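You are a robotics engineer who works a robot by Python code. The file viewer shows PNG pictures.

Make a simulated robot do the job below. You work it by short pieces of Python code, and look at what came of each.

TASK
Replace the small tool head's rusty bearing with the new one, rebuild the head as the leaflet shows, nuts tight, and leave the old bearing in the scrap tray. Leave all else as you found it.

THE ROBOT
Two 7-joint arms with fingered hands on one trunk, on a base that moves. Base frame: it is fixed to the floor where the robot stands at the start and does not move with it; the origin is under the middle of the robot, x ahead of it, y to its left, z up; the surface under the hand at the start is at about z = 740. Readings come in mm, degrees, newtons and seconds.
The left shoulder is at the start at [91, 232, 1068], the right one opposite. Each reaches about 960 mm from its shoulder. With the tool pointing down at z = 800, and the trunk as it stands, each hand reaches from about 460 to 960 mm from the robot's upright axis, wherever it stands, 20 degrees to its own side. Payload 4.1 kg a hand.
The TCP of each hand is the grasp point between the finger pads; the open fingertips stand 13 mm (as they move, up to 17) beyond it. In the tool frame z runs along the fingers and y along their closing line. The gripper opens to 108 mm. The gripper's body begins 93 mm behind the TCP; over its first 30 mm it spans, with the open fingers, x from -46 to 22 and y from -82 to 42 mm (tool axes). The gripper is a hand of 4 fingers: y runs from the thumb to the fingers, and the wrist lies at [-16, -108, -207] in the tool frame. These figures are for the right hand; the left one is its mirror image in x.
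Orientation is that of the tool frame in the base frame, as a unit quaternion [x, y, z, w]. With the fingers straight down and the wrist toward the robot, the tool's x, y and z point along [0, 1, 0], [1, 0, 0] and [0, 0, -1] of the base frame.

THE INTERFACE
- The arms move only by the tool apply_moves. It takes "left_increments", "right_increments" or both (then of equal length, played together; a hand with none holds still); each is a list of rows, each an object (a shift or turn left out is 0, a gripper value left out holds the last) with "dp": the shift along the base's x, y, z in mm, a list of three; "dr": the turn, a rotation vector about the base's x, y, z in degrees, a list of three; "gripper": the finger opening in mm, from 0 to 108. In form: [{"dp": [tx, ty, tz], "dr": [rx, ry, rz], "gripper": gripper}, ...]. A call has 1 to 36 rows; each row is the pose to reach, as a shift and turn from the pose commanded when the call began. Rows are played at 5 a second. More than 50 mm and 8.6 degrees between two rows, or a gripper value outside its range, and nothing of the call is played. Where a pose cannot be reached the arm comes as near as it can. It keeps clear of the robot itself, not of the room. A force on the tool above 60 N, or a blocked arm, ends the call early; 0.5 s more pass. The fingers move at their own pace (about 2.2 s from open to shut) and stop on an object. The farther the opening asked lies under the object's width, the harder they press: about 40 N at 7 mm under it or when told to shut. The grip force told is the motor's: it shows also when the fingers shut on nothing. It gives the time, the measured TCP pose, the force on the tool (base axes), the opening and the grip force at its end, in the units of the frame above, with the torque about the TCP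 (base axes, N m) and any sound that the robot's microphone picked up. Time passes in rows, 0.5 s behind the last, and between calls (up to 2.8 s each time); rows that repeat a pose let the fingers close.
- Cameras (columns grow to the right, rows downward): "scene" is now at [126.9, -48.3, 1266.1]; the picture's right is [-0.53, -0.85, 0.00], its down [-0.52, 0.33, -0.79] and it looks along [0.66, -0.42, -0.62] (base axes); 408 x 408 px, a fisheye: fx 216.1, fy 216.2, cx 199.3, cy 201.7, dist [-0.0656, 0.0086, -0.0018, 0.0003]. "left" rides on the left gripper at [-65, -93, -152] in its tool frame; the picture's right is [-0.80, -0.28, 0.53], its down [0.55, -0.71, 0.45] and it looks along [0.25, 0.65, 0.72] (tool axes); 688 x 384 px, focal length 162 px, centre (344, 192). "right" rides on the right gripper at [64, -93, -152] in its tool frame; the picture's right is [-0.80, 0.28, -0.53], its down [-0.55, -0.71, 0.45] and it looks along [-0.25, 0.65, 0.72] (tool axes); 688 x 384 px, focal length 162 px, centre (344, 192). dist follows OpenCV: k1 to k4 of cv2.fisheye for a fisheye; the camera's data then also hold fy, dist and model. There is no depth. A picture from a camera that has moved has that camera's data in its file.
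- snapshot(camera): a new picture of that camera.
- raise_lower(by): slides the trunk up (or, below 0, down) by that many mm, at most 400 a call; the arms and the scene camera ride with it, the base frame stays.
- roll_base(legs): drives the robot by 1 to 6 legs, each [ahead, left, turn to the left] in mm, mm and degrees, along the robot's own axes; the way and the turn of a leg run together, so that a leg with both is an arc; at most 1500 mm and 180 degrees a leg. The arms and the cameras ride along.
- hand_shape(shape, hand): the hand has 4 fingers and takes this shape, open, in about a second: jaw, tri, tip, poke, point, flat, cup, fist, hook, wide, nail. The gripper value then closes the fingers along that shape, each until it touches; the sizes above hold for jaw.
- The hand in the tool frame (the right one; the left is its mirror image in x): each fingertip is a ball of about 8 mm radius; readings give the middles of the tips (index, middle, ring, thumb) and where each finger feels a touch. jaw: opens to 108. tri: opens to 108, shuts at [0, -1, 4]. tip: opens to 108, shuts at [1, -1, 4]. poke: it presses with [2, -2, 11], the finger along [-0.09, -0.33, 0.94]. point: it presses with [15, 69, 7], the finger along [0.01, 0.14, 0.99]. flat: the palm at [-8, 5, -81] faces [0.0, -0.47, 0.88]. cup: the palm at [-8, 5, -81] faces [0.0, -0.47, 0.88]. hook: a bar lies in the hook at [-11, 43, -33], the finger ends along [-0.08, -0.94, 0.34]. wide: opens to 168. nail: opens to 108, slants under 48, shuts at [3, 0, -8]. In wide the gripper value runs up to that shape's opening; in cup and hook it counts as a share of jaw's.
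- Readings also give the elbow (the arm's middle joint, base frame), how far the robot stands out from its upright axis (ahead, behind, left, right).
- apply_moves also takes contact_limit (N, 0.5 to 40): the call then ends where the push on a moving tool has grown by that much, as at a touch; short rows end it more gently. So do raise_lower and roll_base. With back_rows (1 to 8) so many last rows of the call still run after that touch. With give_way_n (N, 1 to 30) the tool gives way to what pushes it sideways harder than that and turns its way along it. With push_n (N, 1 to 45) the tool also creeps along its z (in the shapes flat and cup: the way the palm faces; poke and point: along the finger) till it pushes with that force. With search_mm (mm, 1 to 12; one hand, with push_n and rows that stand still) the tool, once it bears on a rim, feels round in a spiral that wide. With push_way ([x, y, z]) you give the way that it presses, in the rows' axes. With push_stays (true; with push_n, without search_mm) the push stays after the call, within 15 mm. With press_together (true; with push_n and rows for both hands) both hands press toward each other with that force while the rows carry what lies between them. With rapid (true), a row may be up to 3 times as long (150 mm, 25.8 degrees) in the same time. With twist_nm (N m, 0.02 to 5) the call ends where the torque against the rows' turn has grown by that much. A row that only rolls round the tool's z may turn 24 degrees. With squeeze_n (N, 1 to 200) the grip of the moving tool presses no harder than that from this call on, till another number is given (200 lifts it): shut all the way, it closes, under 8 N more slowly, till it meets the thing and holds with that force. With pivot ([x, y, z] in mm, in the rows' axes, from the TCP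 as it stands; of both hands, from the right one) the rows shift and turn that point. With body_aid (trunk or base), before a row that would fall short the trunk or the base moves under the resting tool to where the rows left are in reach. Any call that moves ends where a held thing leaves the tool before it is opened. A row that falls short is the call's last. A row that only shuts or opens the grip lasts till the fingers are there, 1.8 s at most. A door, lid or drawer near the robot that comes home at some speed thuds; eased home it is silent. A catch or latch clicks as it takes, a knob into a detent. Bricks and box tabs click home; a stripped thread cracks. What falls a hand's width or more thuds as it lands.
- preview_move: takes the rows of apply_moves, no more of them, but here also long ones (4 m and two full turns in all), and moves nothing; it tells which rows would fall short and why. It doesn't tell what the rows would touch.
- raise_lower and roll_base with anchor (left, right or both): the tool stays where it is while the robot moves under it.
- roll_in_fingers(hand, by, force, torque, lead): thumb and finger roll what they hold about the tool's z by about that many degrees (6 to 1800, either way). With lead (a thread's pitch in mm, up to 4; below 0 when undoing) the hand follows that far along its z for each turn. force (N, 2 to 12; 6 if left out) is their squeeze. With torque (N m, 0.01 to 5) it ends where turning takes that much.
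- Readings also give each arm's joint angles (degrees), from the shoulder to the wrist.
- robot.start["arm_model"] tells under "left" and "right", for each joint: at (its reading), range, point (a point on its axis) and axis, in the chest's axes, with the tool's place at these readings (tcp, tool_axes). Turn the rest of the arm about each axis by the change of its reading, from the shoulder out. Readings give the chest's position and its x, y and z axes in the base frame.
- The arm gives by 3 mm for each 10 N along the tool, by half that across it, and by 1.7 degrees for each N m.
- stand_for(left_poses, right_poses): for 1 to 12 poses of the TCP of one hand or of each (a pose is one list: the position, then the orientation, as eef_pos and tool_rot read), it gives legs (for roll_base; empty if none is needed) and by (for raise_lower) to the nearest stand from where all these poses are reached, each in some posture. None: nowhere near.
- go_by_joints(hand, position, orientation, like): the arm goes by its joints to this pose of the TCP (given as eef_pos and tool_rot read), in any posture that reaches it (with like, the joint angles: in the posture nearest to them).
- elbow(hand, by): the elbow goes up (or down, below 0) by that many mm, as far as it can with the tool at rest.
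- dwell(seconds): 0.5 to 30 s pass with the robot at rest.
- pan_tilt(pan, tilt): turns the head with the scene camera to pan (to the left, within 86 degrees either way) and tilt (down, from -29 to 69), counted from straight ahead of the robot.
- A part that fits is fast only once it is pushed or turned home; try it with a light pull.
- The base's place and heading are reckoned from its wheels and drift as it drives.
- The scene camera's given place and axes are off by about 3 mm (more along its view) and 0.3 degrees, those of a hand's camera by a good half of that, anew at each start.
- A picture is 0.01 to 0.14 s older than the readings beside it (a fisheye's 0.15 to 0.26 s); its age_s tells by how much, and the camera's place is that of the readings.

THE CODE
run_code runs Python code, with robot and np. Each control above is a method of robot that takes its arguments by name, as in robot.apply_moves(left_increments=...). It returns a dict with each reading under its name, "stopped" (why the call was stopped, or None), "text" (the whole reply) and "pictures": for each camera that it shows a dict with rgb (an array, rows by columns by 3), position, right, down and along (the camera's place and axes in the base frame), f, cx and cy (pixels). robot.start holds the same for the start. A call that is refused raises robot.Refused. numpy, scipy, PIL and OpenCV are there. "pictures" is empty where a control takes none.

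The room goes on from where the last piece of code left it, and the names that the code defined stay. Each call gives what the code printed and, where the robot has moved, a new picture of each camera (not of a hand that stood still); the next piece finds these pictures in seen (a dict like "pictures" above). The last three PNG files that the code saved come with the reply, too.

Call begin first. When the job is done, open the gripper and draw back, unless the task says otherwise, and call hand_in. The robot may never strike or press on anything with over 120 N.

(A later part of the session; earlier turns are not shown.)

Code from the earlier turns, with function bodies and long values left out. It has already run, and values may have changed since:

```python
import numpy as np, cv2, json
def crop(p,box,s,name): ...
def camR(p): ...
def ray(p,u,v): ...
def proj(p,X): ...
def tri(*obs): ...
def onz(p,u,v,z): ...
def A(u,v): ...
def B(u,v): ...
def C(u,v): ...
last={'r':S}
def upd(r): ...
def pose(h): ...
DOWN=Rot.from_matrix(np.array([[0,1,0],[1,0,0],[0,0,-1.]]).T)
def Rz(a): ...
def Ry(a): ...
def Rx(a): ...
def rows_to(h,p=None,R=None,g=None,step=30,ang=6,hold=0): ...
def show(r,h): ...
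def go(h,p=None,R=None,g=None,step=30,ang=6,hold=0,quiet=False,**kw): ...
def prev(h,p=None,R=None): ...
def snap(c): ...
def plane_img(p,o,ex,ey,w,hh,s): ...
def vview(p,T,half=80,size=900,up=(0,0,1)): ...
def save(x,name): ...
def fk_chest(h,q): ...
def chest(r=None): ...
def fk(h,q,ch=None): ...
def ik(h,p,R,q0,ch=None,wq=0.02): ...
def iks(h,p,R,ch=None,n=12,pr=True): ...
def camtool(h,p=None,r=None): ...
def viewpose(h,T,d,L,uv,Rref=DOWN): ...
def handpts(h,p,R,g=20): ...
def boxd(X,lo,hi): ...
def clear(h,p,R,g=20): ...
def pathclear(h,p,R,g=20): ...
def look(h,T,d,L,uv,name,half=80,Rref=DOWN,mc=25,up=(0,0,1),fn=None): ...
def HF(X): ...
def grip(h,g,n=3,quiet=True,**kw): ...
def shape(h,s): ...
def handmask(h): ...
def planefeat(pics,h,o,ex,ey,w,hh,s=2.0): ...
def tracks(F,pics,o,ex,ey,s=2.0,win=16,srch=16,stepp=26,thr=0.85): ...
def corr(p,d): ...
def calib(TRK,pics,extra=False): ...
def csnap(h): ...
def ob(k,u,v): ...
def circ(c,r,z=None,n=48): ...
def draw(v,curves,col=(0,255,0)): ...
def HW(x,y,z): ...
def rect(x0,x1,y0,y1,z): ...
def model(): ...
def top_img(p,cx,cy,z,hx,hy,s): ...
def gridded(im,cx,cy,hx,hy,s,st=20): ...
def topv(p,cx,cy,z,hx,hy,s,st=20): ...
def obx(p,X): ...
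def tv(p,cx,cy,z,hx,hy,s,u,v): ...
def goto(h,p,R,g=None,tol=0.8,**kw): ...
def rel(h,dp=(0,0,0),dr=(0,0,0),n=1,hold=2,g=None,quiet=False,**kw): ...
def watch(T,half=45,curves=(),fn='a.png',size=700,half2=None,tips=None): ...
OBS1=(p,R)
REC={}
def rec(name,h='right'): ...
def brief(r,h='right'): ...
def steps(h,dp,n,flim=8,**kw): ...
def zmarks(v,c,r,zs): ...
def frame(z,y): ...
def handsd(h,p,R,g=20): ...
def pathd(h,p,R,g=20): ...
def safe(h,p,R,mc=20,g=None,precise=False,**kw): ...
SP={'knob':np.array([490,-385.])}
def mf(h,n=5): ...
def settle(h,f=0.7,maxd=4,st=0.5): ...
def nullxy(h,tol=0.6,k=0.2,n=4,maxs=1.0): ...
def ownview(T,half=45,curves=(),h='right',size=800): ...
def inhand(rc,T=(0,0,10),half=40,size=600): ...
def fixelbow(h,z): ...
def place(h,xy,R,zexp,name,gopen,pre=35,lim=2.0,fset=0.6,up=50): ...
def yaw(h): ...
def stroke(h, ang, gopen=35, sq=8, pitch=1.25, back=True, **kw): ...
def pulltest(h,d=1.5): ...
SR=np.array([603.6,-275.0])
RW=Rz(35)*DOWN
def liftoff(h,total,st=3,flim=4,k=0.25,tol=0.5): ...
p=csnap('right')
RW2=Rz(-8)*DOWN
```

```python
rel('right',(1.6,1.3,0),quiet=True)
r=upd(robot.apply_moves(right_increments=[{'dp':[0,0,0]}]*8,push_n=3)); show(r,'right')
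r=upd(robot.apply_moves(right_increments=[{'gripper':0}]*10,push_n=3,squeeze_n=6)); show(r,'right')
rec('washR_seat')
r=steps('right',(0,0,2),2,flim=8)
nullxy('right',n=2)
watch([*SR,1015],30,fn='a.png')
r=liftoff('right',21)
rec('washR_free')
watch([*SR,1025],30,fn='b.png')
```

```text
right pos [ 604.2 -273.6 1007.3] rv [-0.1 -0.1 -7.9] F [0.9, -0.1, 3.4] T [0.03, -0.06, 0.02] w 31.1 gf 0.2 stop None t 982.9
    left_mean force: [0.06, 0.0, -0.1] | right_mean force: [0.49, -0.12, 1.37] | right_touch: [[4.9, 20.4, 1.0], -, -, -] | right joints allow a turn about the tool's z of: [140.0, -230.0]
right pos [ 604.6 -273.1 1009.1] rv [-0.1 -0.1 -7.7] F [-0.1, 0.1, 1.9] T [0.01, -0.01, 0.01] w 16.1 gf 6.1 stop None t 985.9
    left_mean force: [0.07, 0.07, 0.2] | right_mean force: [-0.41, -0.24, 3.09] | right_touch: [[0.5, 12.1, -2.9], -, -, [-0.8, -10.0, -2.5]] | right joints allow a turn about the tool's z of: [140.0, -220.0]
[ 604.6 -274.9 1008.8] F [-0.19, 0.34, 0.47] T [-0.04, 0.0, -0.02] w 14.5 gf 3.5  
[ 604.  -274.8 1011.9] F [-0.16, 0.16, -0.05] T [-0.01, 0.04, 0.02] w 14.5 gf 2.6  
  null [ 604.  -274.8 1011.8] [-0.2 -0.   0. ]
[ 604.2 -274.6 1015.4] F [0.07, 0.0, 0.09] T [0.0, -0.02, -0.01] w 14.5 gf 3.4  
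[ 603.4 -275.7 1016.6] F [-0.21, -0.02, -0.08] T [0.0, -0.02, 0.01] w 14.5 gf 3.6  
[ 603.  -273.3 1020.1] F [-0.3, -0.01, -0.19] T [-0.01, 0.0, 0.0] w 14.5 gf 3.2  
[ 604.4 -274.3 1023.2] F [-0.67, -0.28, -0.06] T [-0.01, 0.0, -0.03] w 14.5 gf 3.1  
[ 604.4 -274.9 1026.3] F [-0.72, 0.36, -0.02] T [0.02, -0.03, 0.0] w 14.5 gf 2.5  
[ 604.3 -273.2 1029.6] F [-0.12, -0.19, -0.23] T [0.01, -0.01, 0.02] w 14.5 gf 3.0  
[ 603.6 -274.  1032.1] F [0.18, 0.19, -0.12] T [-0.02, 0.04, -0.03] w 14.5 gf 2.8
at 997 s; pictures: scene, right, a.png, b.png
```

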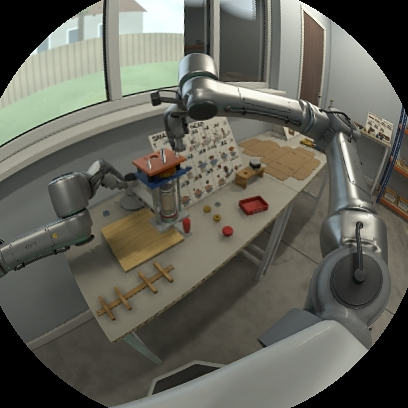

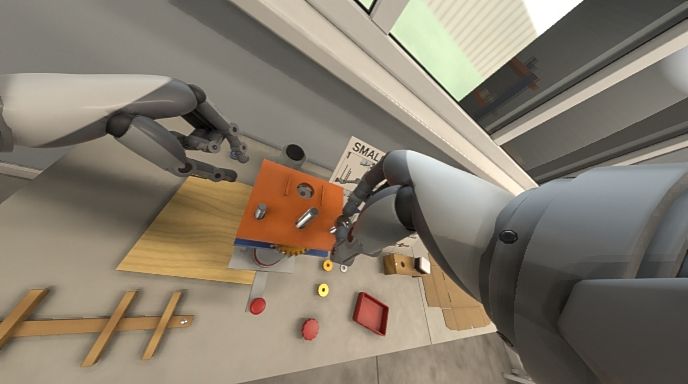

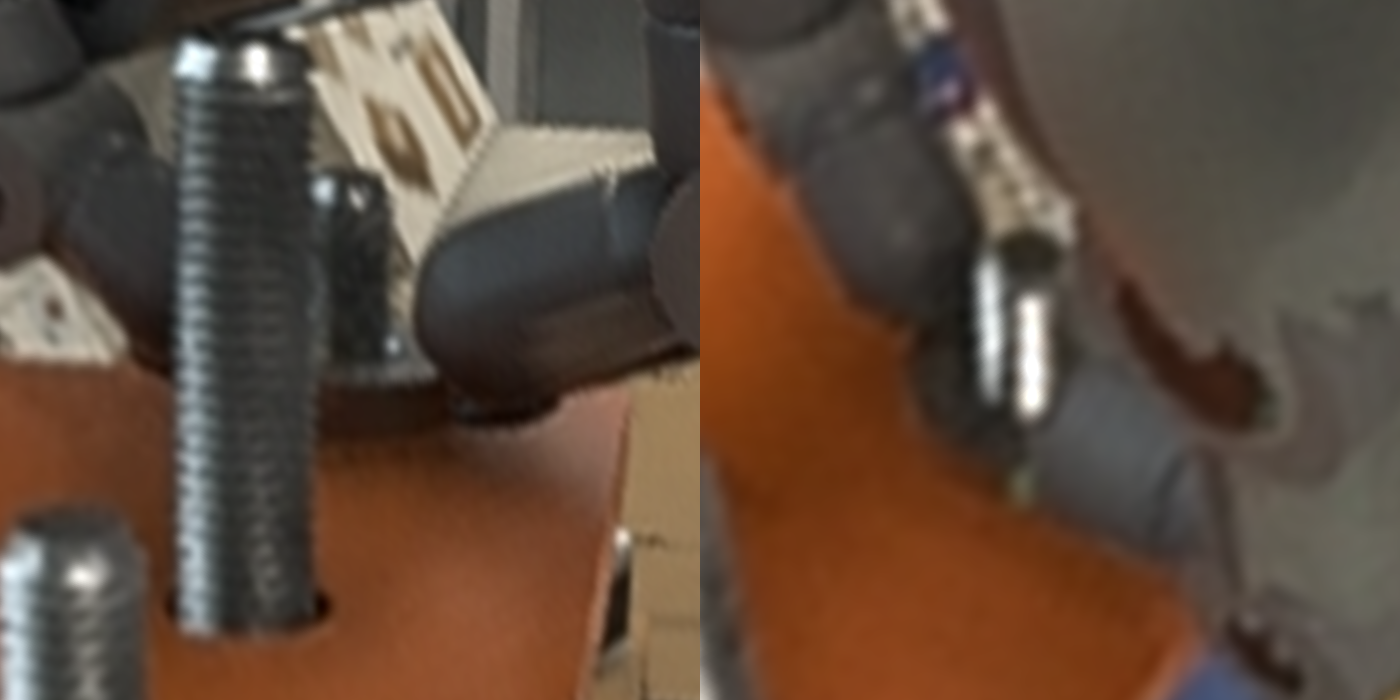

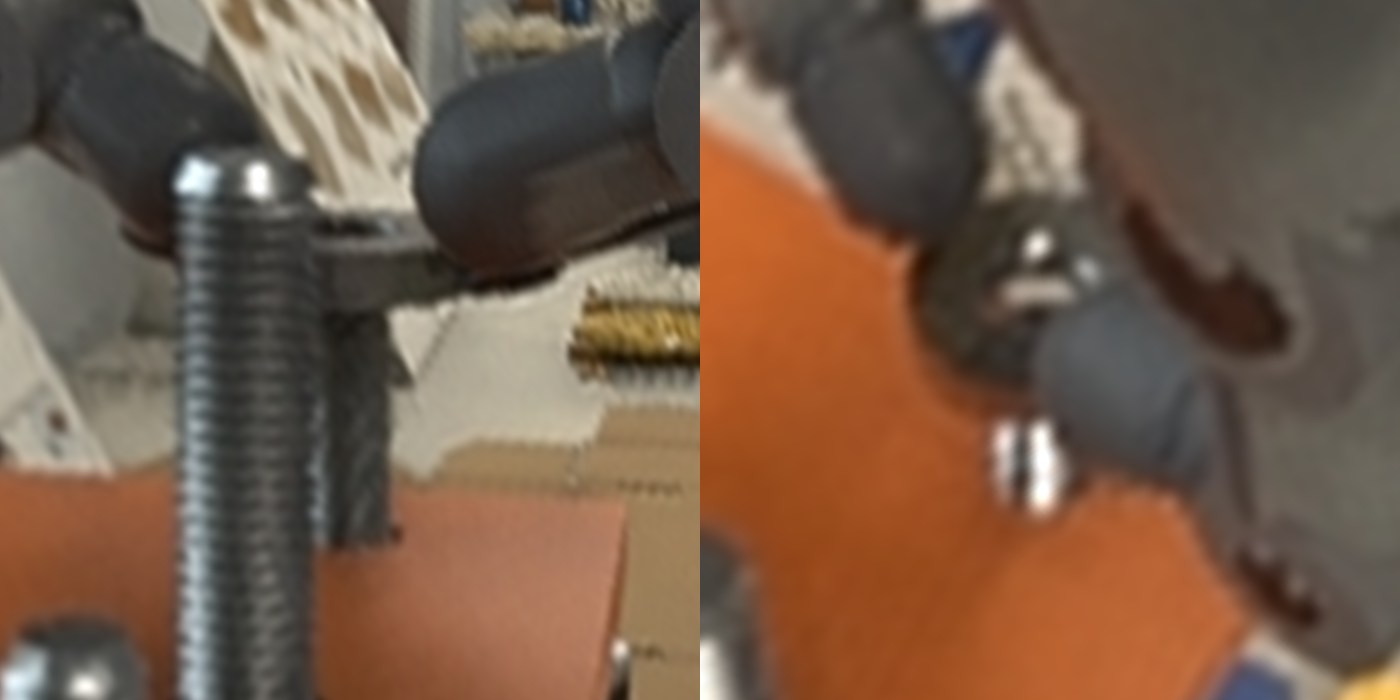

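```python
r=rel('right',(0,0,30),n=5,quiet=True)
go('right',[590,-440,1050],Rz(10)*DOWN,step=12,ang=3,hold=1)
SP['washR']=np.array([580,-450.])
go('right',[*SP['washR'],872],Rz(20)*DOWN,step=12,ang=3,hold=1)
place('right',SP['washR'],Rz(20)*DOWN,742,'washR_table',31,fset=0.4,up=45)
p=csnap('right'); save(np.hstack([inhand(REC['washR_table'],(0,0,0))['rgb'],topv(p,*SP['washR'],744.5,30,30,10,10)]),'a.png')
```

```text
right pos [ 589.3 -441.2 1052.2] rv [0.2 0.  9.7] F [-0.1, -0.4, 0.2] T [0.01, -0.02, 0.0] w 14.1 gf 2.6 stop None t 1001.7
    right_touch: [[0.8, 11.4, -0.6], -, -, [-1.2, -8.4, -1.1]] | right joints allow a turn about the tool's z of: [170.0, -100.0]
right pos [ 580.7 -451.2  871.5] rv [ 0.  -0.2 20.2] F [0.3, 0.2, 0.2] T [0.02, 0.04, 0.02] w 14.1 gf 2.7 stop None t 1005.9
    right_touch: [[0.4, 12.4, 0.9], -, -, [-0.9, -8.4, -1.2]] | right joints allow a turn about the tool's z of: [140.0, -190.0]
right pos [ 580.  -449.3  873.1] rv [-0.3  0.2 20.2] F [0.2, -0.2, 0.9] T [0.0, 0.0, -0.02] w 14.1 gf 3.3 stop None t 1006.4
    right_touch: [[1.4, 11.8, 0.8], -, -, [-0.6, -9.6, -1.1]] | right joints allow a turn about the tool's z of: [140.0, -190.0]
right pos [ 579.5 -450.   776.8] rv [ 0.3  0.2 20.2] F [-0.1, 0.4, 0.1] T [0.01, 0.02, 0.02] w 14.1 gf 3.1 stop None t 1009.4
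    left_mean force: [0.11, 0.81, 0.46] | right_mean force: [-0.24, -0.07, -0.47] | right_touch: [[0.7, 11.4, -0.7], -, -, [-1.1, -8.9, -0.9]] | right joints allow a turn about the tool's z of: [140.0, -190.0]
[ 579.6 -450.   743.6] F [0.0, 0.7, 0.3] T [0.01, -0.01, 0.02] w 14.8 gf 3.4 stopped in row 10 (right hand): the force on the tool changed by as much as was asked; the commanded pose now lies on the row's line, as far along as the tool got 
  settle [ 579.6 -450.   743.6] [-0.2 -0.2  1.3]
right pos [ 579.6 -450.1  743.3] rv [ 0.   0.  20.2] F [0.6, 0.7, 1.0] T [0.03, 0.0, 0.03] w 31.9 gf 0.1 stop None t 1017.1
    left_mean force: [0.09, 0.11, 0.02] | right_mean force: [-0.03, -0.1, 0.28] | right joints allow a turn about the tool's z of: [140.0, -10.0]
at 1019 s; pictures: scene, right, a.png
```

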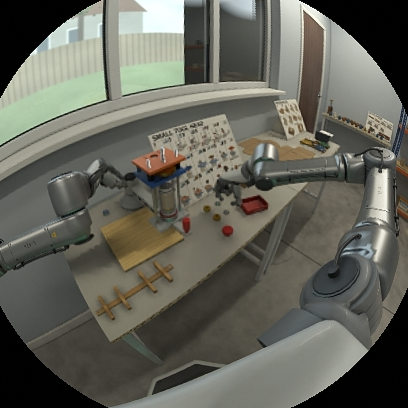

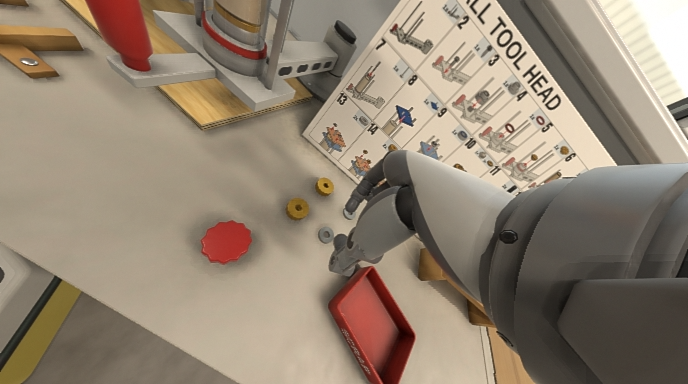

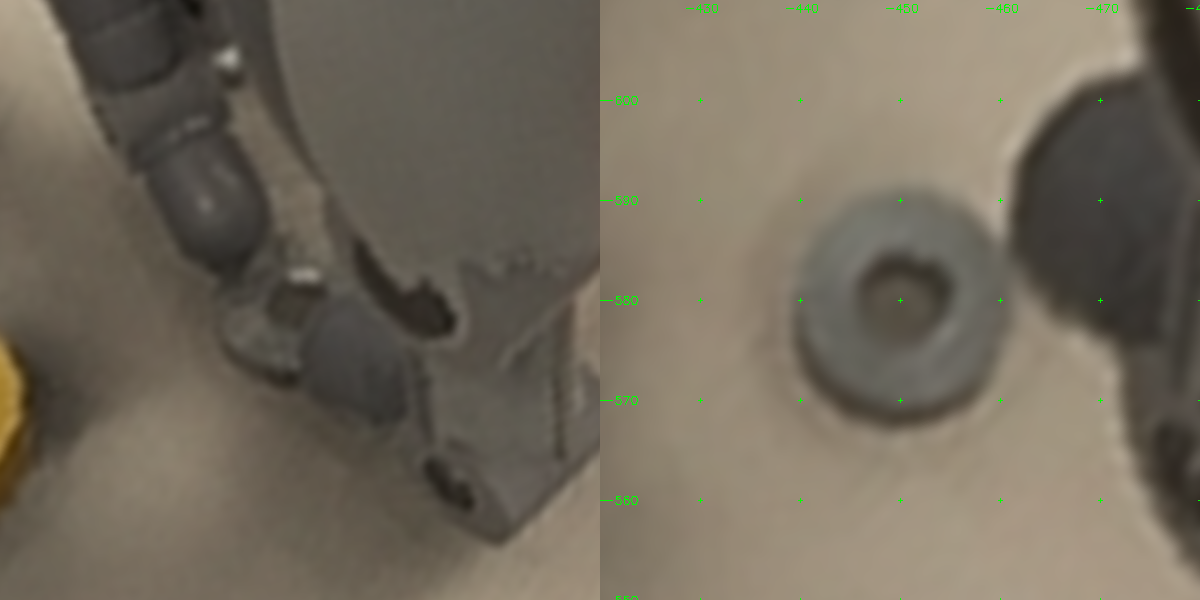

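```python
SP['washR']=np.array([580.5,-450.4])
rel('right',(0,0,60),n=2,quiet=True)
safe('right',[590,-420,1090],Rz(15)*DOWN)
print(last['r']['right_joint angles'])
RACK=np.array([462,-109.])
for h,q0 in (('right',[60,70,-50,120,60,-60,60]),('left',[83,42,-77,117,51,-85,95])):
    for y in (11,45,101,-79):
        q,e,m=ik(h,np.r_[RACK,762],Rz(y)*DOWN,q0,wq=0.05); print(h,y,q,round(e,1),round(m),fk(h,q)[2][3],fk(h,q)[2][5])
    q,e,m=ik(h,HW(24,0,1006),Rz(11)*DOWN,q0,wq=0.05); print(h,'plate',q,round(e,1),round(m),fk(h,q)[2][3])
shape('right','tri'); r=grip('right',108,n=8); print(r['right_gripper_width'],r['right_fingertips'])
```

```text
right pos [ 588.4 -422.8 1090.2] rv [-0.1  0.1 15. ] F [0.4, -0.5, 0.5] T [-0.05, -0.02, 0.02] w 31.9 gf 0.1 stop None t 1021.8
    right joints allow a turn about the tool's z of: [170.0, -90.0]
[76.5, 95.4, -46.0, 110.6, 98.7, -75.4, 24.3]
right 11 [  24.4   23.3  -41.5  144.    11.  -115.    48.9] 1.0 0 [ 258.4 -357.   722.9] [ 359.5 -145.7  968.2]
right 45 [  22.8   29.8  -29.7  144.    38.6 -100.1   21.4] 0.1 0 [ 249.6 -402.2  738.7] [ 397.  -197.   968.9]
right 101 [ 54.9  61.1 -57.6 131.   94.3 -59.8 -26.8] 0.0 13 [ 338.2 -516.5  972.2] [ 498.5 -212.2  968.9]
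right -79 [  77.6   40.9  -80.4  129.4   82.9 -115.   172. ] 44.4 0 [ 446.9 -374.3 1022.7] [460.8 -33.4 978.6]
right plate [ 89.1  77.6 -68.8 124.1  76.9 -71.2  60.6] 0.0 20 [ 306.8 -533.3 1161.1]
left 11 [ 101.9   15.7 -102.3  124.5   58.9  -89.1  146.5] 0.0 19 [ 466.3  172.4 1120.7] [ 352.8 -113.7  969. ]
left 45 [ 116.8    6.  -106.6  113.4   89.9  -82.2  170.7] 0.0 1 [ 423.7   85.3 1189.6] [ 374.1 -174.   969. ]
left 101 [ 137.6  -14.4 -127.2   82.9  157.5  -71.1  172. ] 0.0 0 [ 310.   -47.  1217.8] [ 466.7 -218.2  969. ]
left -79 [ 69.4  32.6 -76.1 124.3  56.  -57.8  29.7] 0.0 20 [445.9 342.7 953.1] [457.2   0.3 968.9]
left plate [123.2   9.6 -91.   77.1  87.5 -81.6 103.7] 0.0 33 [ 402.6   91.9 1242.7]
105.1 [[8.3, 60.7, 3.8], [-8.6, 62.3, 4.7], [-27.3, -7.8, -59.5], [-6.9, -61.3, 2.1]]
at 1024 s; pictures: scene, right
```

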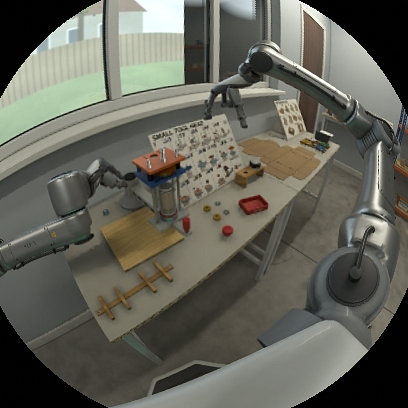

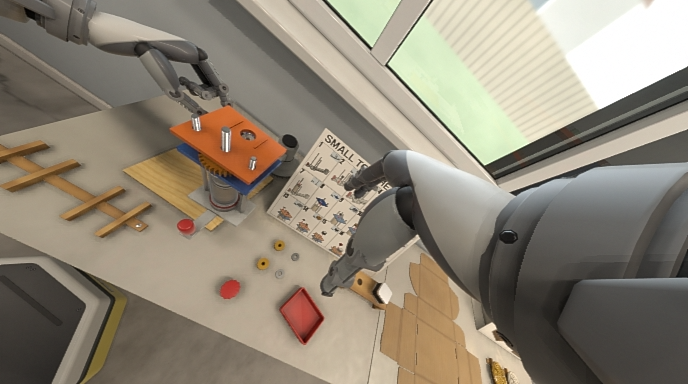

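```python
HC=np.array([595.9,-232.2,0]);HY=10.5
grip('right',20)
p,R=viewpose('right',[600,-232,1030],(0.4,1,-0.22),175,(150,150)); OBS2=(p,R); print(p,(R*DOWN.inv()).as_rotvec(degrees=True))
safe('right',[620,-440,1000],Rx(15)*DOWN)
safe('right',p,R,mc=15); print(last['r']['right_joint angles'])
safe('left',[640,-60,1000],OBS1[1],mc=15)
RP=Rz(HY)*DOWN
safe('left',[600,-40,1100],RP)
shape('left','jaw'); r=grip('left',108,n=8); print(r['left_gripper_width'],r['left_fingertips'])
safe('left',HW(24,-6,1110),RP,mc=10,precise=True); print(last['r']['left_joint angles'])
watch(HW(24,0,1010),75,curves=[rect(-24,72,-58,58,1006.3)])
```

```text
[ 665.5 -347.2  933.9] [ 37.7 -13.9   5.6]
right pos [ 619.9 -438.7 1000.7] rv [15.1  0.2  0.2] F [-0.1, -0.3, -0.1] T [-0.03, -0.01, 0.0] w 19.7 gf 0.0 stop None t 1028.2
    right joints allow a turn about the tool's z of: [170.0, -110.0]
right pos [ 664.5 -347.2  932.7] rv [ 37.4 -13.7   5.1] F [0.1, 0.1, 0.1] T [-0.03, 0.03, 0.0] w 19.7 gf 0.1 stop None t 1029.6
    right joints allow a turn about the tool's z of: [150.0, 0.0]
[50.7, 91.8, -53.4, 115.1, 87.1, -19.8, 49.6]
left pos [ 639.6  -59.6 1002. ] rv [-40.3 -17.2  -4.6] F [0.2, -0.2, -0.1] T [0.02, 0.01, 0.0] w 15.4 gf 0.0 stop None t 1030.9
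    left joints allow a turn about the tool's z of: [360.0, -80.0]
left pos [ 599.2  -41.3 1098.4] rv [ 0.2 -0.1 11. ] F [0.4, 0.4, 0.2] T [0.0, -0.01, -0.01] w 15.4 gf 0.0 stop None t 1033.2
    left joints allow a turn about the tool's z of: [160.0, -90.0]
105.7 [[-8.3, 61.9, 4.4], [9.7, 61.6, 4.0], [28.5, 61.5, -0.9], [7.2, -61.7, 1.9]]
left pos [ 621.9 -235.2 1110.6] rv [-0.2  0.1 10.3] F [-0.1, -0.9, 0.0] T [0.02, 0.01, -0.03] w 105.7 gf 0.1 stop None t 1039.9
    left_mean force: [0.26, 0.21, 0.1] | right_mean force: [0.15, 0.4, -0.09] | left joints allow a turn about the tool's z of: [110.0, -10.0]
[121.2, 8.0, -72.4, 66.4, 79.5, -97.0, 92.2]
at 1040 s; pictures: scene, right, left, a.png
```

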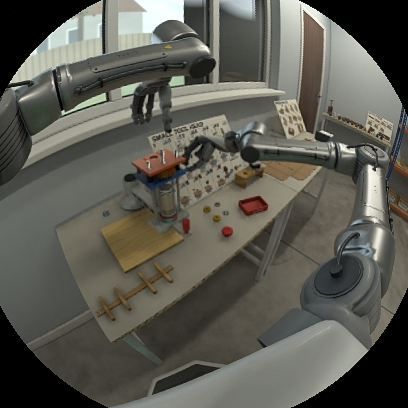

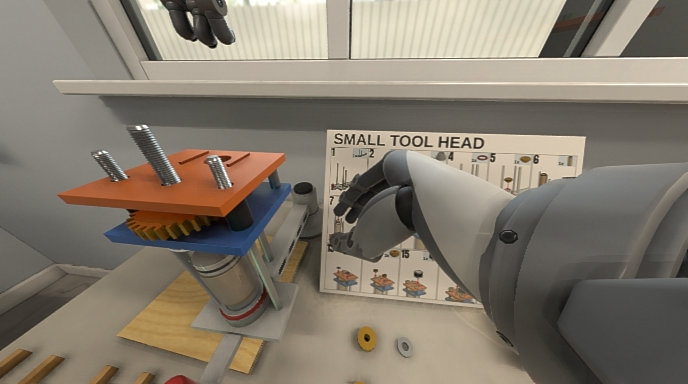

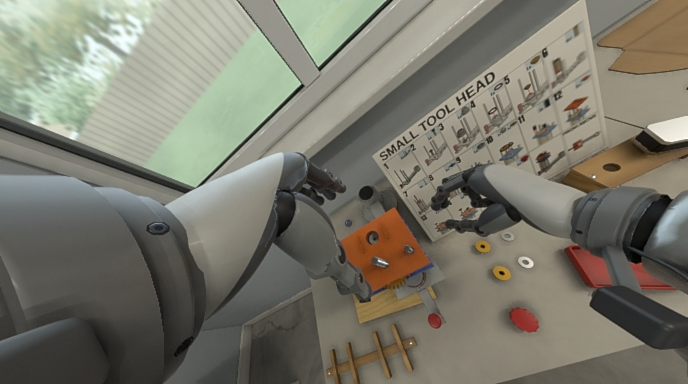

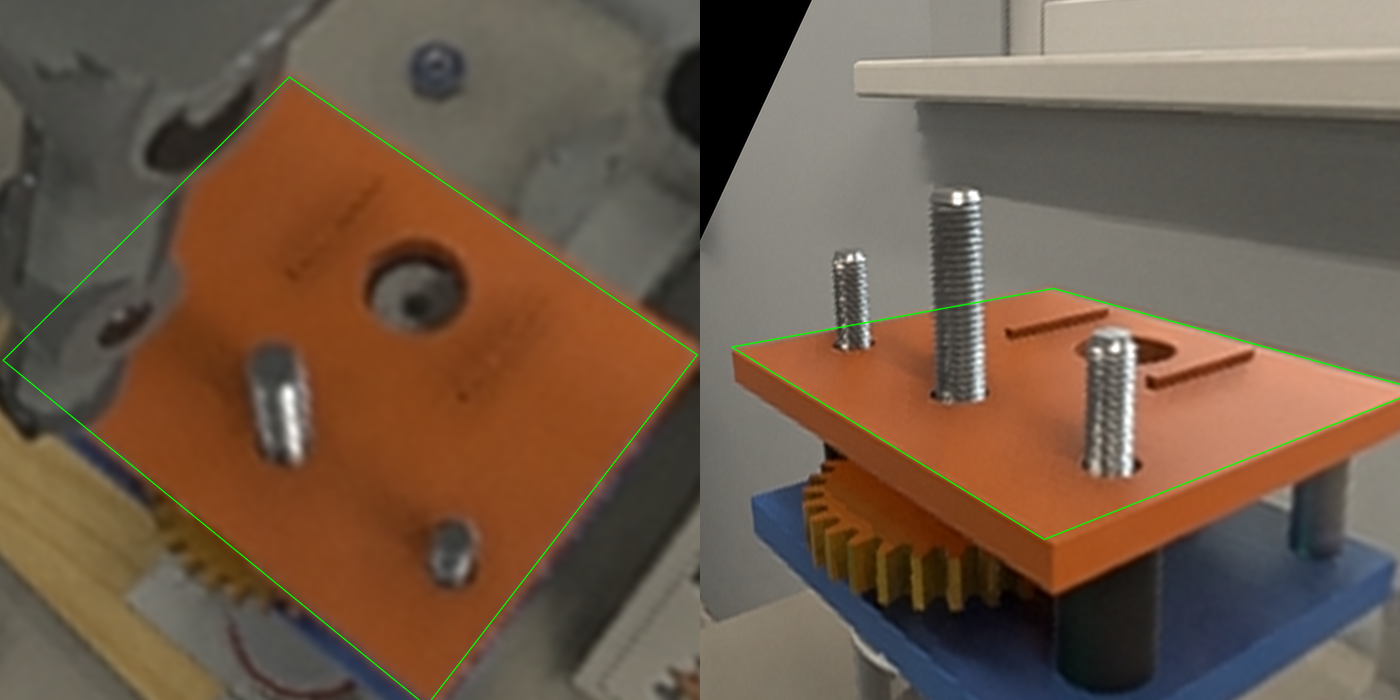

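```python
goto('left',HW(24.5,-6,1024),RP,step=10,contact_limit=4)
watch(HW(24,0,1010),80,curves=[rect(-24,72,-58,58,1006.3)],tips='left')
r=last['r'];p,R=pose('left');print([HF(p+R.apply(t)) for t in r['left_fingertips']])
```

```text
left pos [ 621.9 -234.5 1024.7] rv [-0.2 -0.2 10.5] F [0.0, -0.4, -0.2] T [-0.01, 0.0, 0.01] w 105.7 gf 0.0 stop None t 1045.5
    left_mean force: [-0.3, 0.31, -0.28] | right_mean force: [-0.17, 0.12, 0.27] | left joints allow a turn about the tool's z of: [130.0, -30.0]
[array([  86.7,  -16.1, 1021.3]), array([  86.8,    2.6, 1020.8]), array([  86.7,   21.5, 1025.7]), array([ -36.5,    0.2, 1022.6])]
at 1046 s; pictures: scene, left, a.png
```

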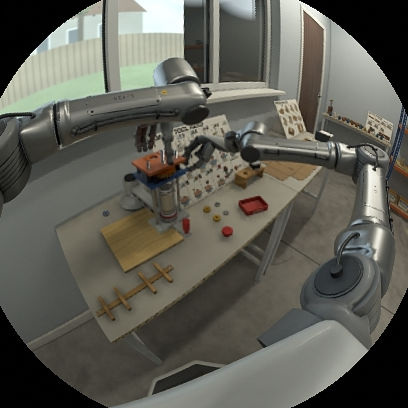

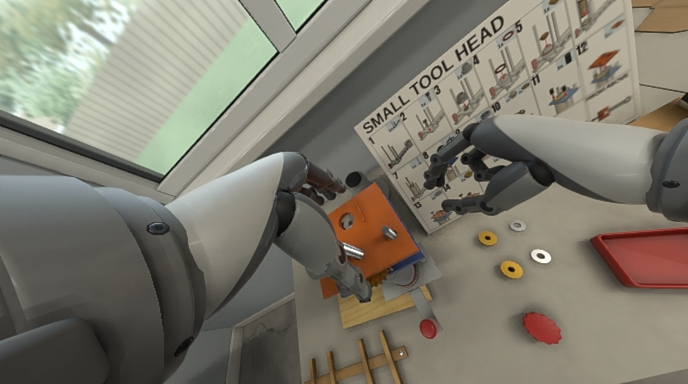

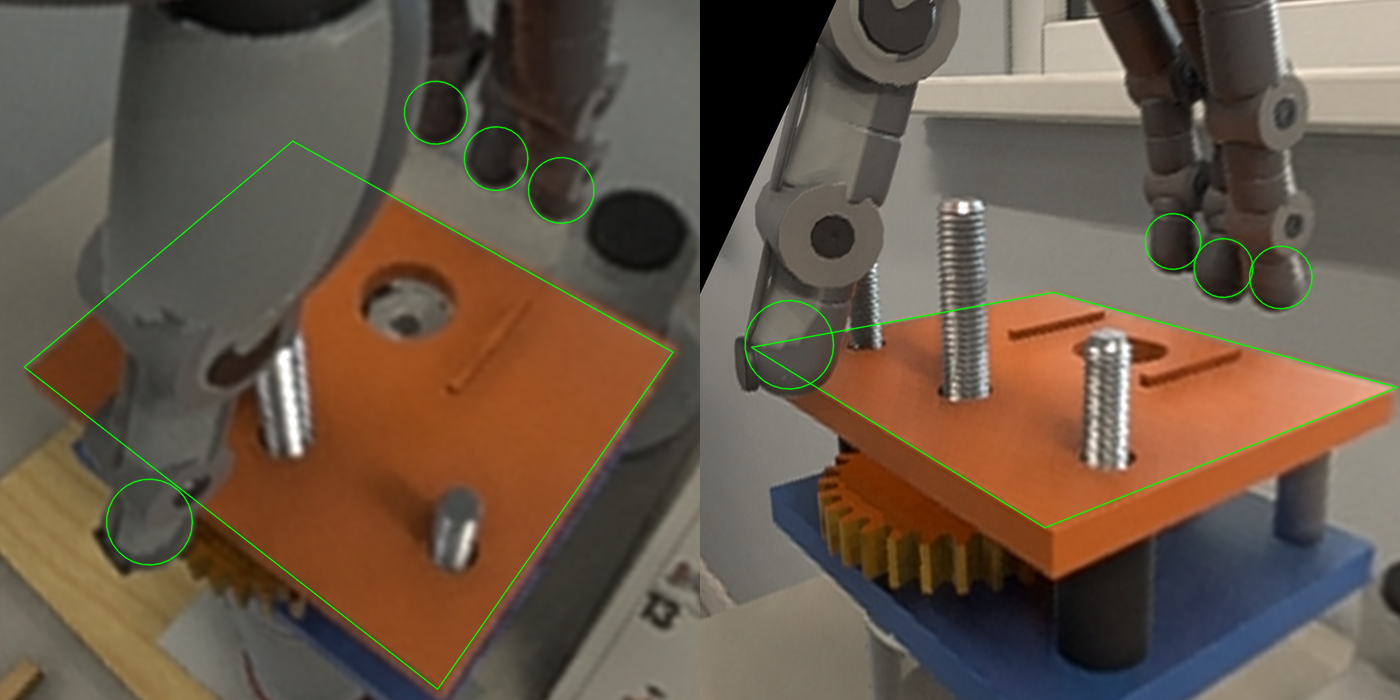

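```python
r=rel('left',(-0.8,0,-18.8),n=6,hold=3,contact_limit=3)
if not r['stopped']:
    r=grip('left',0,n=6,quiet=False,squeeze_n=20)
    nullxy('left')
    show(last['r'],'left'); print(last['r']['left_fingertips'])
watch(HW(24,0,1010),80,curves=[rect(-24,72,-58,58,1006.3)])
```

```text
left pos [ 620.3 -233.3 1005.5] rv [-0.1 -0.2 10.3] F [0.2, 0.2, 0.3] T [0.01, 0.02, -0.01] w 105.7 gf 0.1 stop None t 1047.5
    left_mean force: [-0.1, 0.07, -0.58] | right_mean force: [0.04, 0.27, -0.13] | left joints allow a turn about the tool's z of: [130.0, -30.0]
left pos [ 620.2 -233.3 1005.2] rv [ 0.1 -0.1 10.2] F [0.3, 0.7, 0.1] T [0.1, 0.05, -0.01] w 94.8 gf 20.0 stop None t 1049.6
    left_mean force: [0.22, 0.09, 0.04] | left_touch: [[-9.3, 49.3, -1.5], [8.8, 48.1, 3.9], [27.4, 48.0, 0.3], [6.9, -47.7, 0.6]] | right_mean force: [-0.04, -0.07, 0.17] | left joints allow a turn about the tool's z of: [130.0, -30.0]
  null [ 620.3 -233.2 1005.3] [-0.1  0.1 -0.2]
left pos [ 620.3 -233.2 1005.3] rv [ 0.1 -0.1 10.3] F [-0.6, -0.3, -0.1] T [0.03, 0.07, 0.03] w 94.8 gf 20.2 stop None t 1051.3
    left_mean force: [-0.14, 0.1, -0.19] | left_touch: [[-8.9, 49.8, -1.2], [9.7, 48.5, 3.8], [27.1, 48.6, -0.3], [5.9, -48.1, -0.1]] | right_mean force: [-0.07, 0.03, -0.23] | left joints allow a turn about the tool's z of: [130.0, -30.0]
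[[-8.2, 53.6, 4.7], [8.7, 53.5, 4.4], [27.7, 54.7, -0.1], [6.4, -52.3, 2.5]]
at 1051 s; pictures: scene, left, a.png
```

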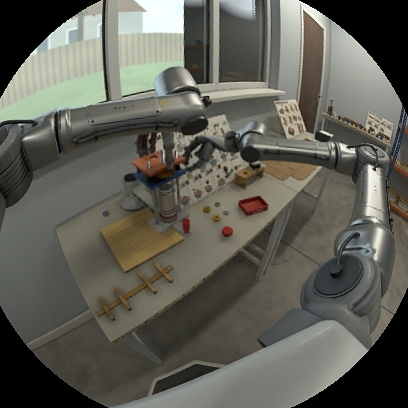

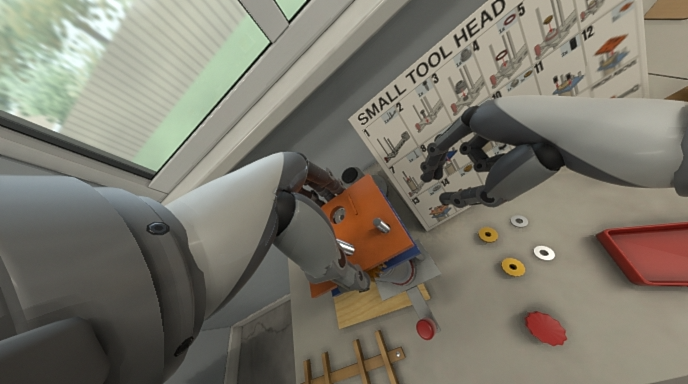

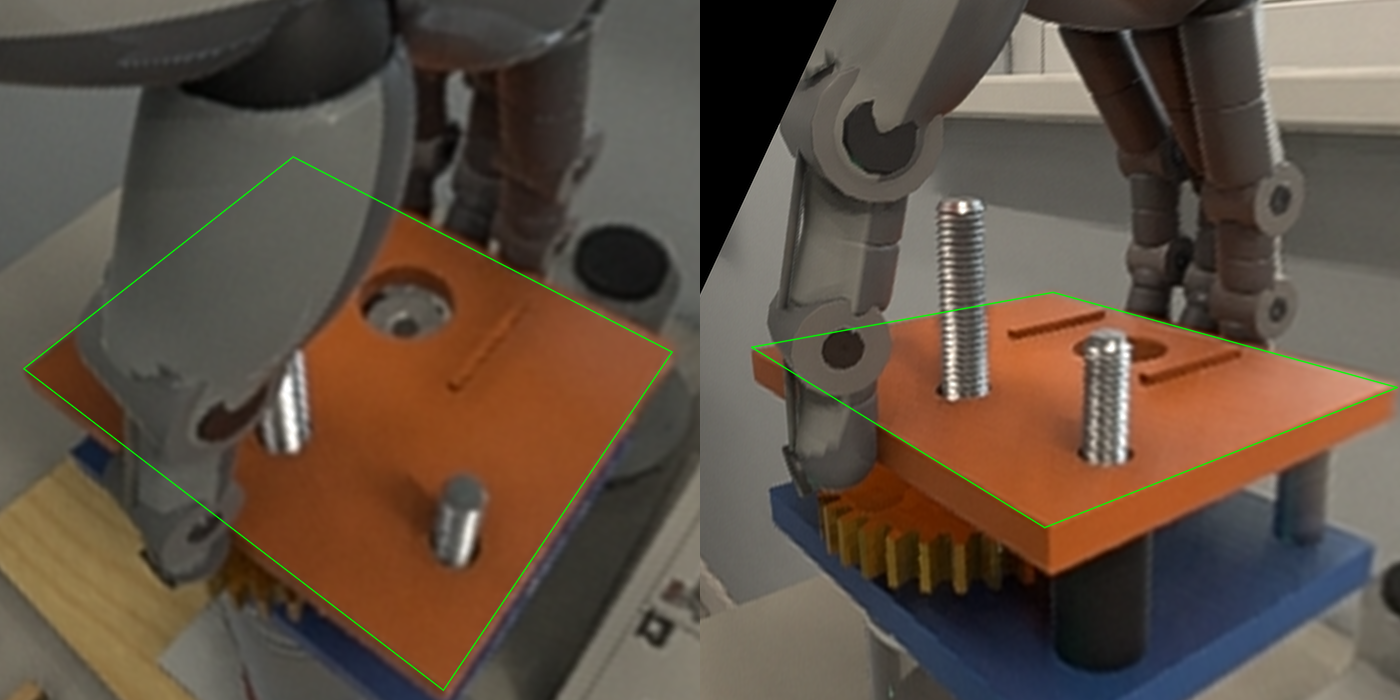

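```python
rec('plate_seat','left')
r=steps('left',(0,0,1),4,flim=7)
r=liftoff('left',12,flim=7,k=0.15)
watch(HW(24,0,1015),80)
```

```text
[ 619.7 -233.8 1006.3] F [0.08, -0.04, -0.29] T [0.01, -0.01, -0.01] w 95.1 gf 20.4  
[ 619.8 -234.5 1006.7] F [-0.45, 0.1, -1.03] T [-0.01, 0.02, -0.02] w 95.1 gf 19.6  
[ 619.  -233.2 1007.4] F [0.21, 0.56, -2.33] T [-0.01, -0.02, 0.01] w 95.1 gf 19.9  
[ 619.3 -233.8 1008.8] F [-0.01, 0.7, -2.43] T [-0.02, -0.01, -0.03] w 95.1 gf 20.1  
[ 621.4 -234.  1012.7] F [0.07, 0.42, -2.06] T [0.0, -0.04, 0.02] w 95.1 gf 20.4  
[ 620.6 -233.5 1015.7] F [-0.07, 0.0, -2.34] T [-0.03, -0.01, -0.02] w 95.1 gf 20.4  
[ 621.4 -234.  1019.1] F [0.23, -0.26, -2.46] T [0.0, 0.02, 0.01] w 95.1 gf 19.6  
[ 620.3 -234.2 1022. ] F [-0.08, 0.06, -2.39] T [-0.07, 0.0, -0.02] w 95.1 gf 19.6
at 1063 s; pictures: scene, left, a.png
```

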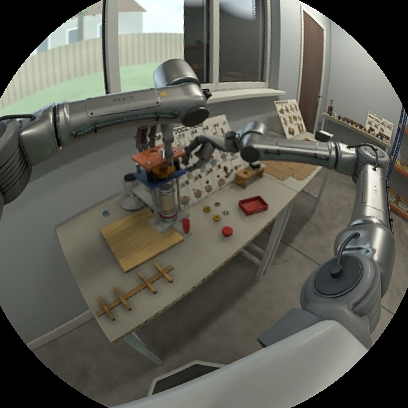

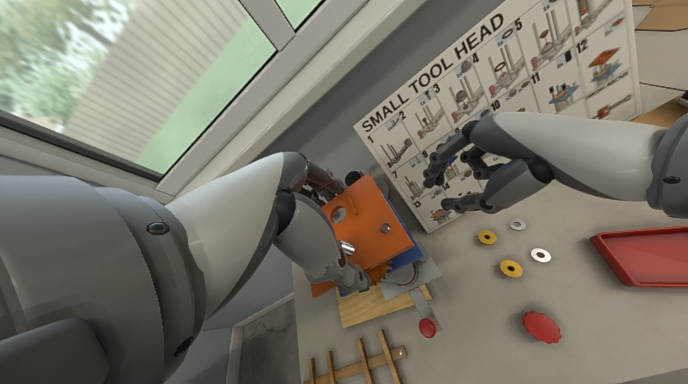

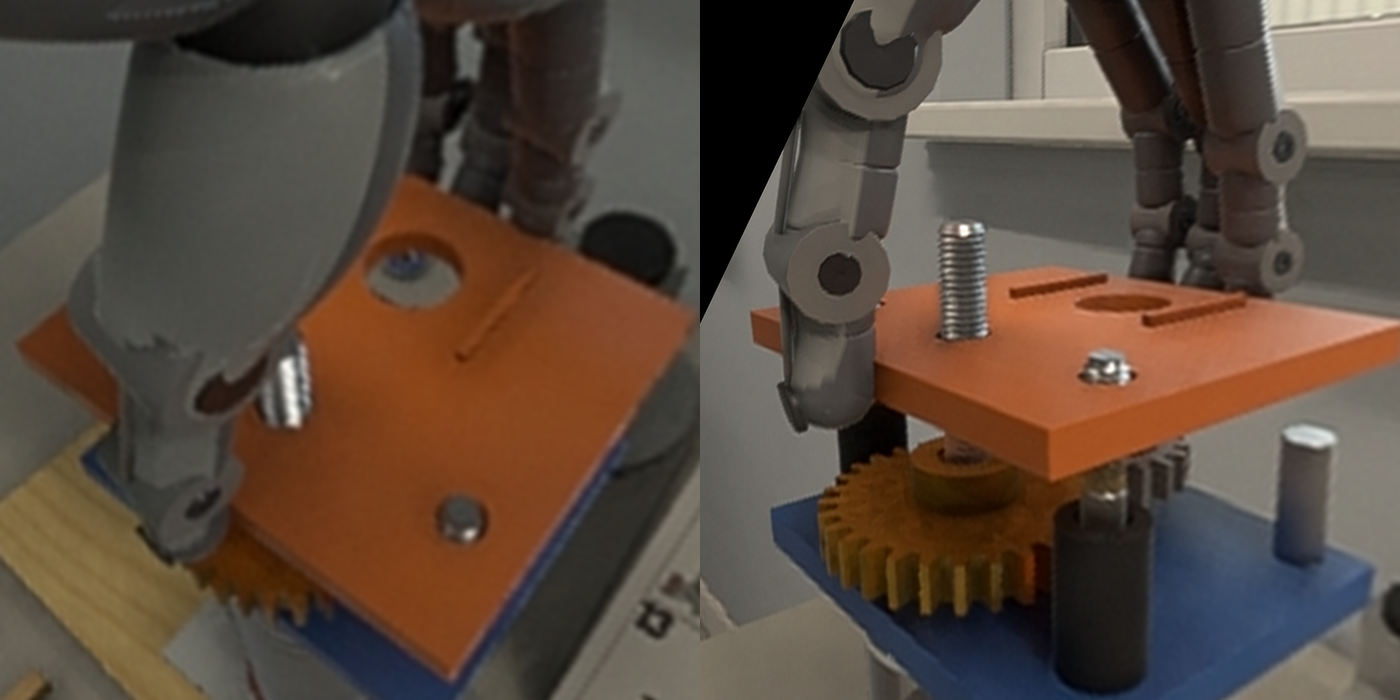

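```python
rec('plate_16','left')
r=liftoff('left',16,st=4,flim=7,k=0.15)
rec('plate_32','left')
r=liftoff('left',24,st=4,flim=7,k=0.15)
rec('plate_free','left')
watch(HW(24,0,1025),80)
```

```text
[ 620.5 -233.2 1026.4] F [-0.5, 0.04, -2.08] T [-0.01, 0.0, -0.01] w 95.1 gf 20.1  
[ 619.9 -233.6 1029.2] F [0.05, 0.03, -2.43] T [-0.05, 0.02, -0.01] w 95.1 gf 20.2  
[ 620.4 -234.7 1034.2] F [0.2, 0.19, -2.09] T [0.01, 0.02, 0.0] w 95.1 gf 20.4  
[ 620.5 -232.7 1039.5] F [-0.07, -0.25, -2.24] T [-0.02, -0.02, 0.01] w 94.4 gf 19.9  
[ 620.7 -234.1 1042. ] F [0.06, -0.07, -2.25] T [-0.03, -0.01, 0.0] w 94.0 gf 20.2  
[ 620.6 -232.9 1046.3] F [0.09, 0.06, -2.33] T [-0.01, -0.03, 0.02] w 93.2 gf 19.9  
[ 620.3 -233.4 1049.6] F [0.02, -0.03, -2.06] T [0.01, 0.0, -0.03] w 94.0 gf 19.9  
[ 619.8 -233.7 1053.8] F [-0.08, -0.07, -2.0] T [0.02, -0.01, 0.01] w 94.9 gf 20.2  
[ 619.7 -234.5 1057. ] F [0.03, 0.08, -2.11] T [0.0, 0.03, -0.01] w 95.1 gf 20.1  
[ 620.8 -233.8 1062.2] F [-0.11, -0.16, -2.02] T [-0.03, 0.0, -0.02] w 95.4 gf 20.2
at 1078 s; pictures: scene, left, a.png
```

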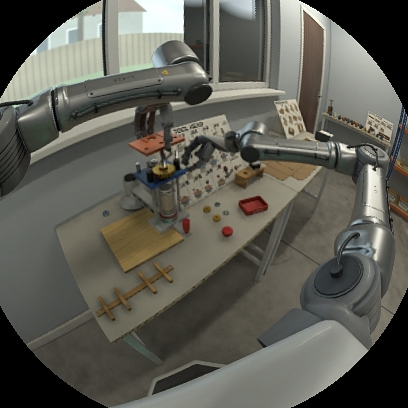

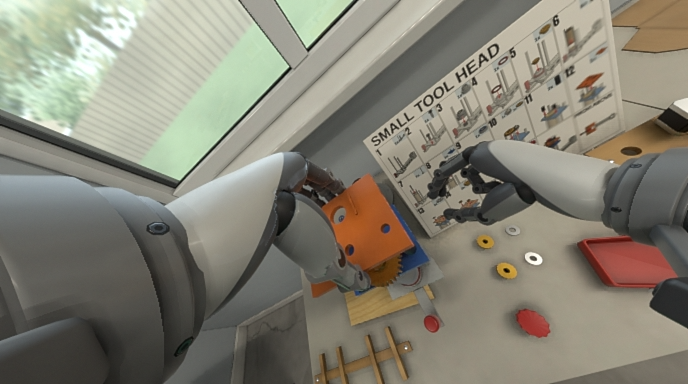

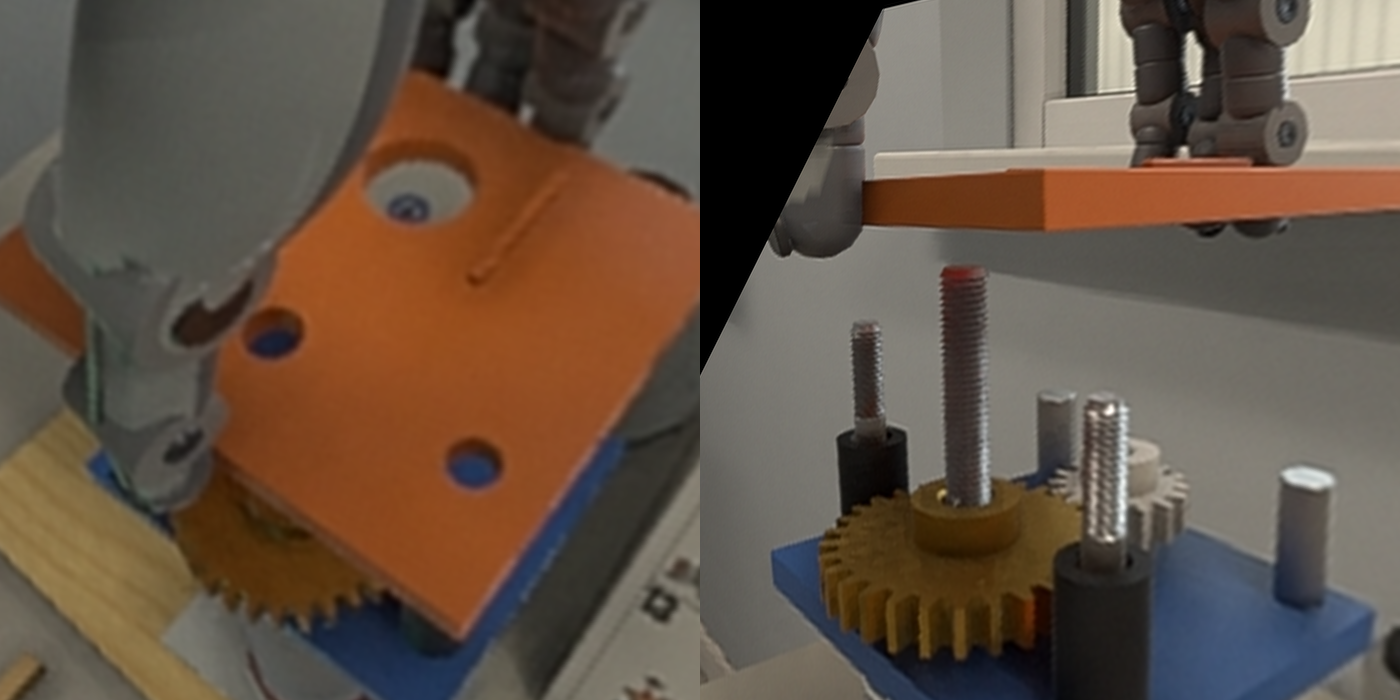

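```python
rel('left',(0,0,25),n=3,quiet=True)
go('left',[580,-60,1085],RP,step=15,hold=1)
safe('left',[500,-50,950],RP,step=15)
safe('left',[461,-112,830],RP,step=15,mc=10)
print(last['r']['left_joint angles'],last['r']['left_elbow'])
goto('left',[461,-117,795],RP,step=10)
p=csnap('left'); 
sc=snap('scene')
save(np.hstack([topv(p,461,-111,751,90,110,3.5),cv2.resize(vview(sc,[461,-111,770],110,630)['rgb'],(630,630))]),'a.png')
```

```text
left pos [ 581.1  -60.6 1085.5] rv [ 0.2  0.  10.9] F [-0.6, -0.7, -2.4] T [-0.04, -0.02, -0.01] w 95.4 gf 20.0 stop None t 1082.9
    left_touch: [[-9.0, 48.4, -0.9], [7.9, 47.3, 5.4], [27.0, 48.1, -0.8], [6.0, -47.6, 1.3]] | left joints allow a turn about the tool's z of: [170.0, -90.0]
left pos [500.1 -50.3 949.9] rv [-0.3  0.2 10.3] F [0.4, 0.6, -2.5] T [0.0, 0.02, 0.02] w 95.4 gf 20.2 stop None t 1085.9
    left_touch: [[-9.1, 47.3, -1.4], [9.3, 48.2, 4.7], [26.5, 47.8, 0.2], [6.1, -48.2, 0.9]] | left joints allow a turn about the tool's z of: [280.0, -80.0]
left pos [ 460.6 -110.9  829.3] rv [ 0.1  0.2 10.7] F [0.1, 1.0, -1.7] T [-0.04, 0.0, 0.0] w 95.1 gf 19.6 stop None t 1088.8
    left_touch: [[-8.6, 49.5, -2.2], [9.2, 48.4, 5.5], [27.0, 48.2, 0.2], [6.1, -47.4, 1.2]] | left joints allow a turn about the tool's z of: [100.0, -40.0]
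[100.9, 19.5, -90.6, 127.8, 64.1, -97.9, 141.0] [466.5, 194.2, 1132.4]
left pos [ 460.1 -117.4  794.9] rv [ 0.2  0.4 10.7] F [0.0, 0.9, -2.8] T [0.0, 0.0, 0.03] w 93.1 gf 19.9 stop None t 1093.6
    left_mean force: [0.11, -0.37, -2.38] | left_touch: [[-10.6, 49.0, -2.1], [8.3, 49.0, 3.8], [26.9, 49.2, -0.3], [5.7, -47.2, 0.4]] | right_mean force: [0.14, 0.31, -0.29] | left joints allow a turn about the tool's z of: [180.0, -40.0]
at 1094 s; pictures: scene, left, a.png
```

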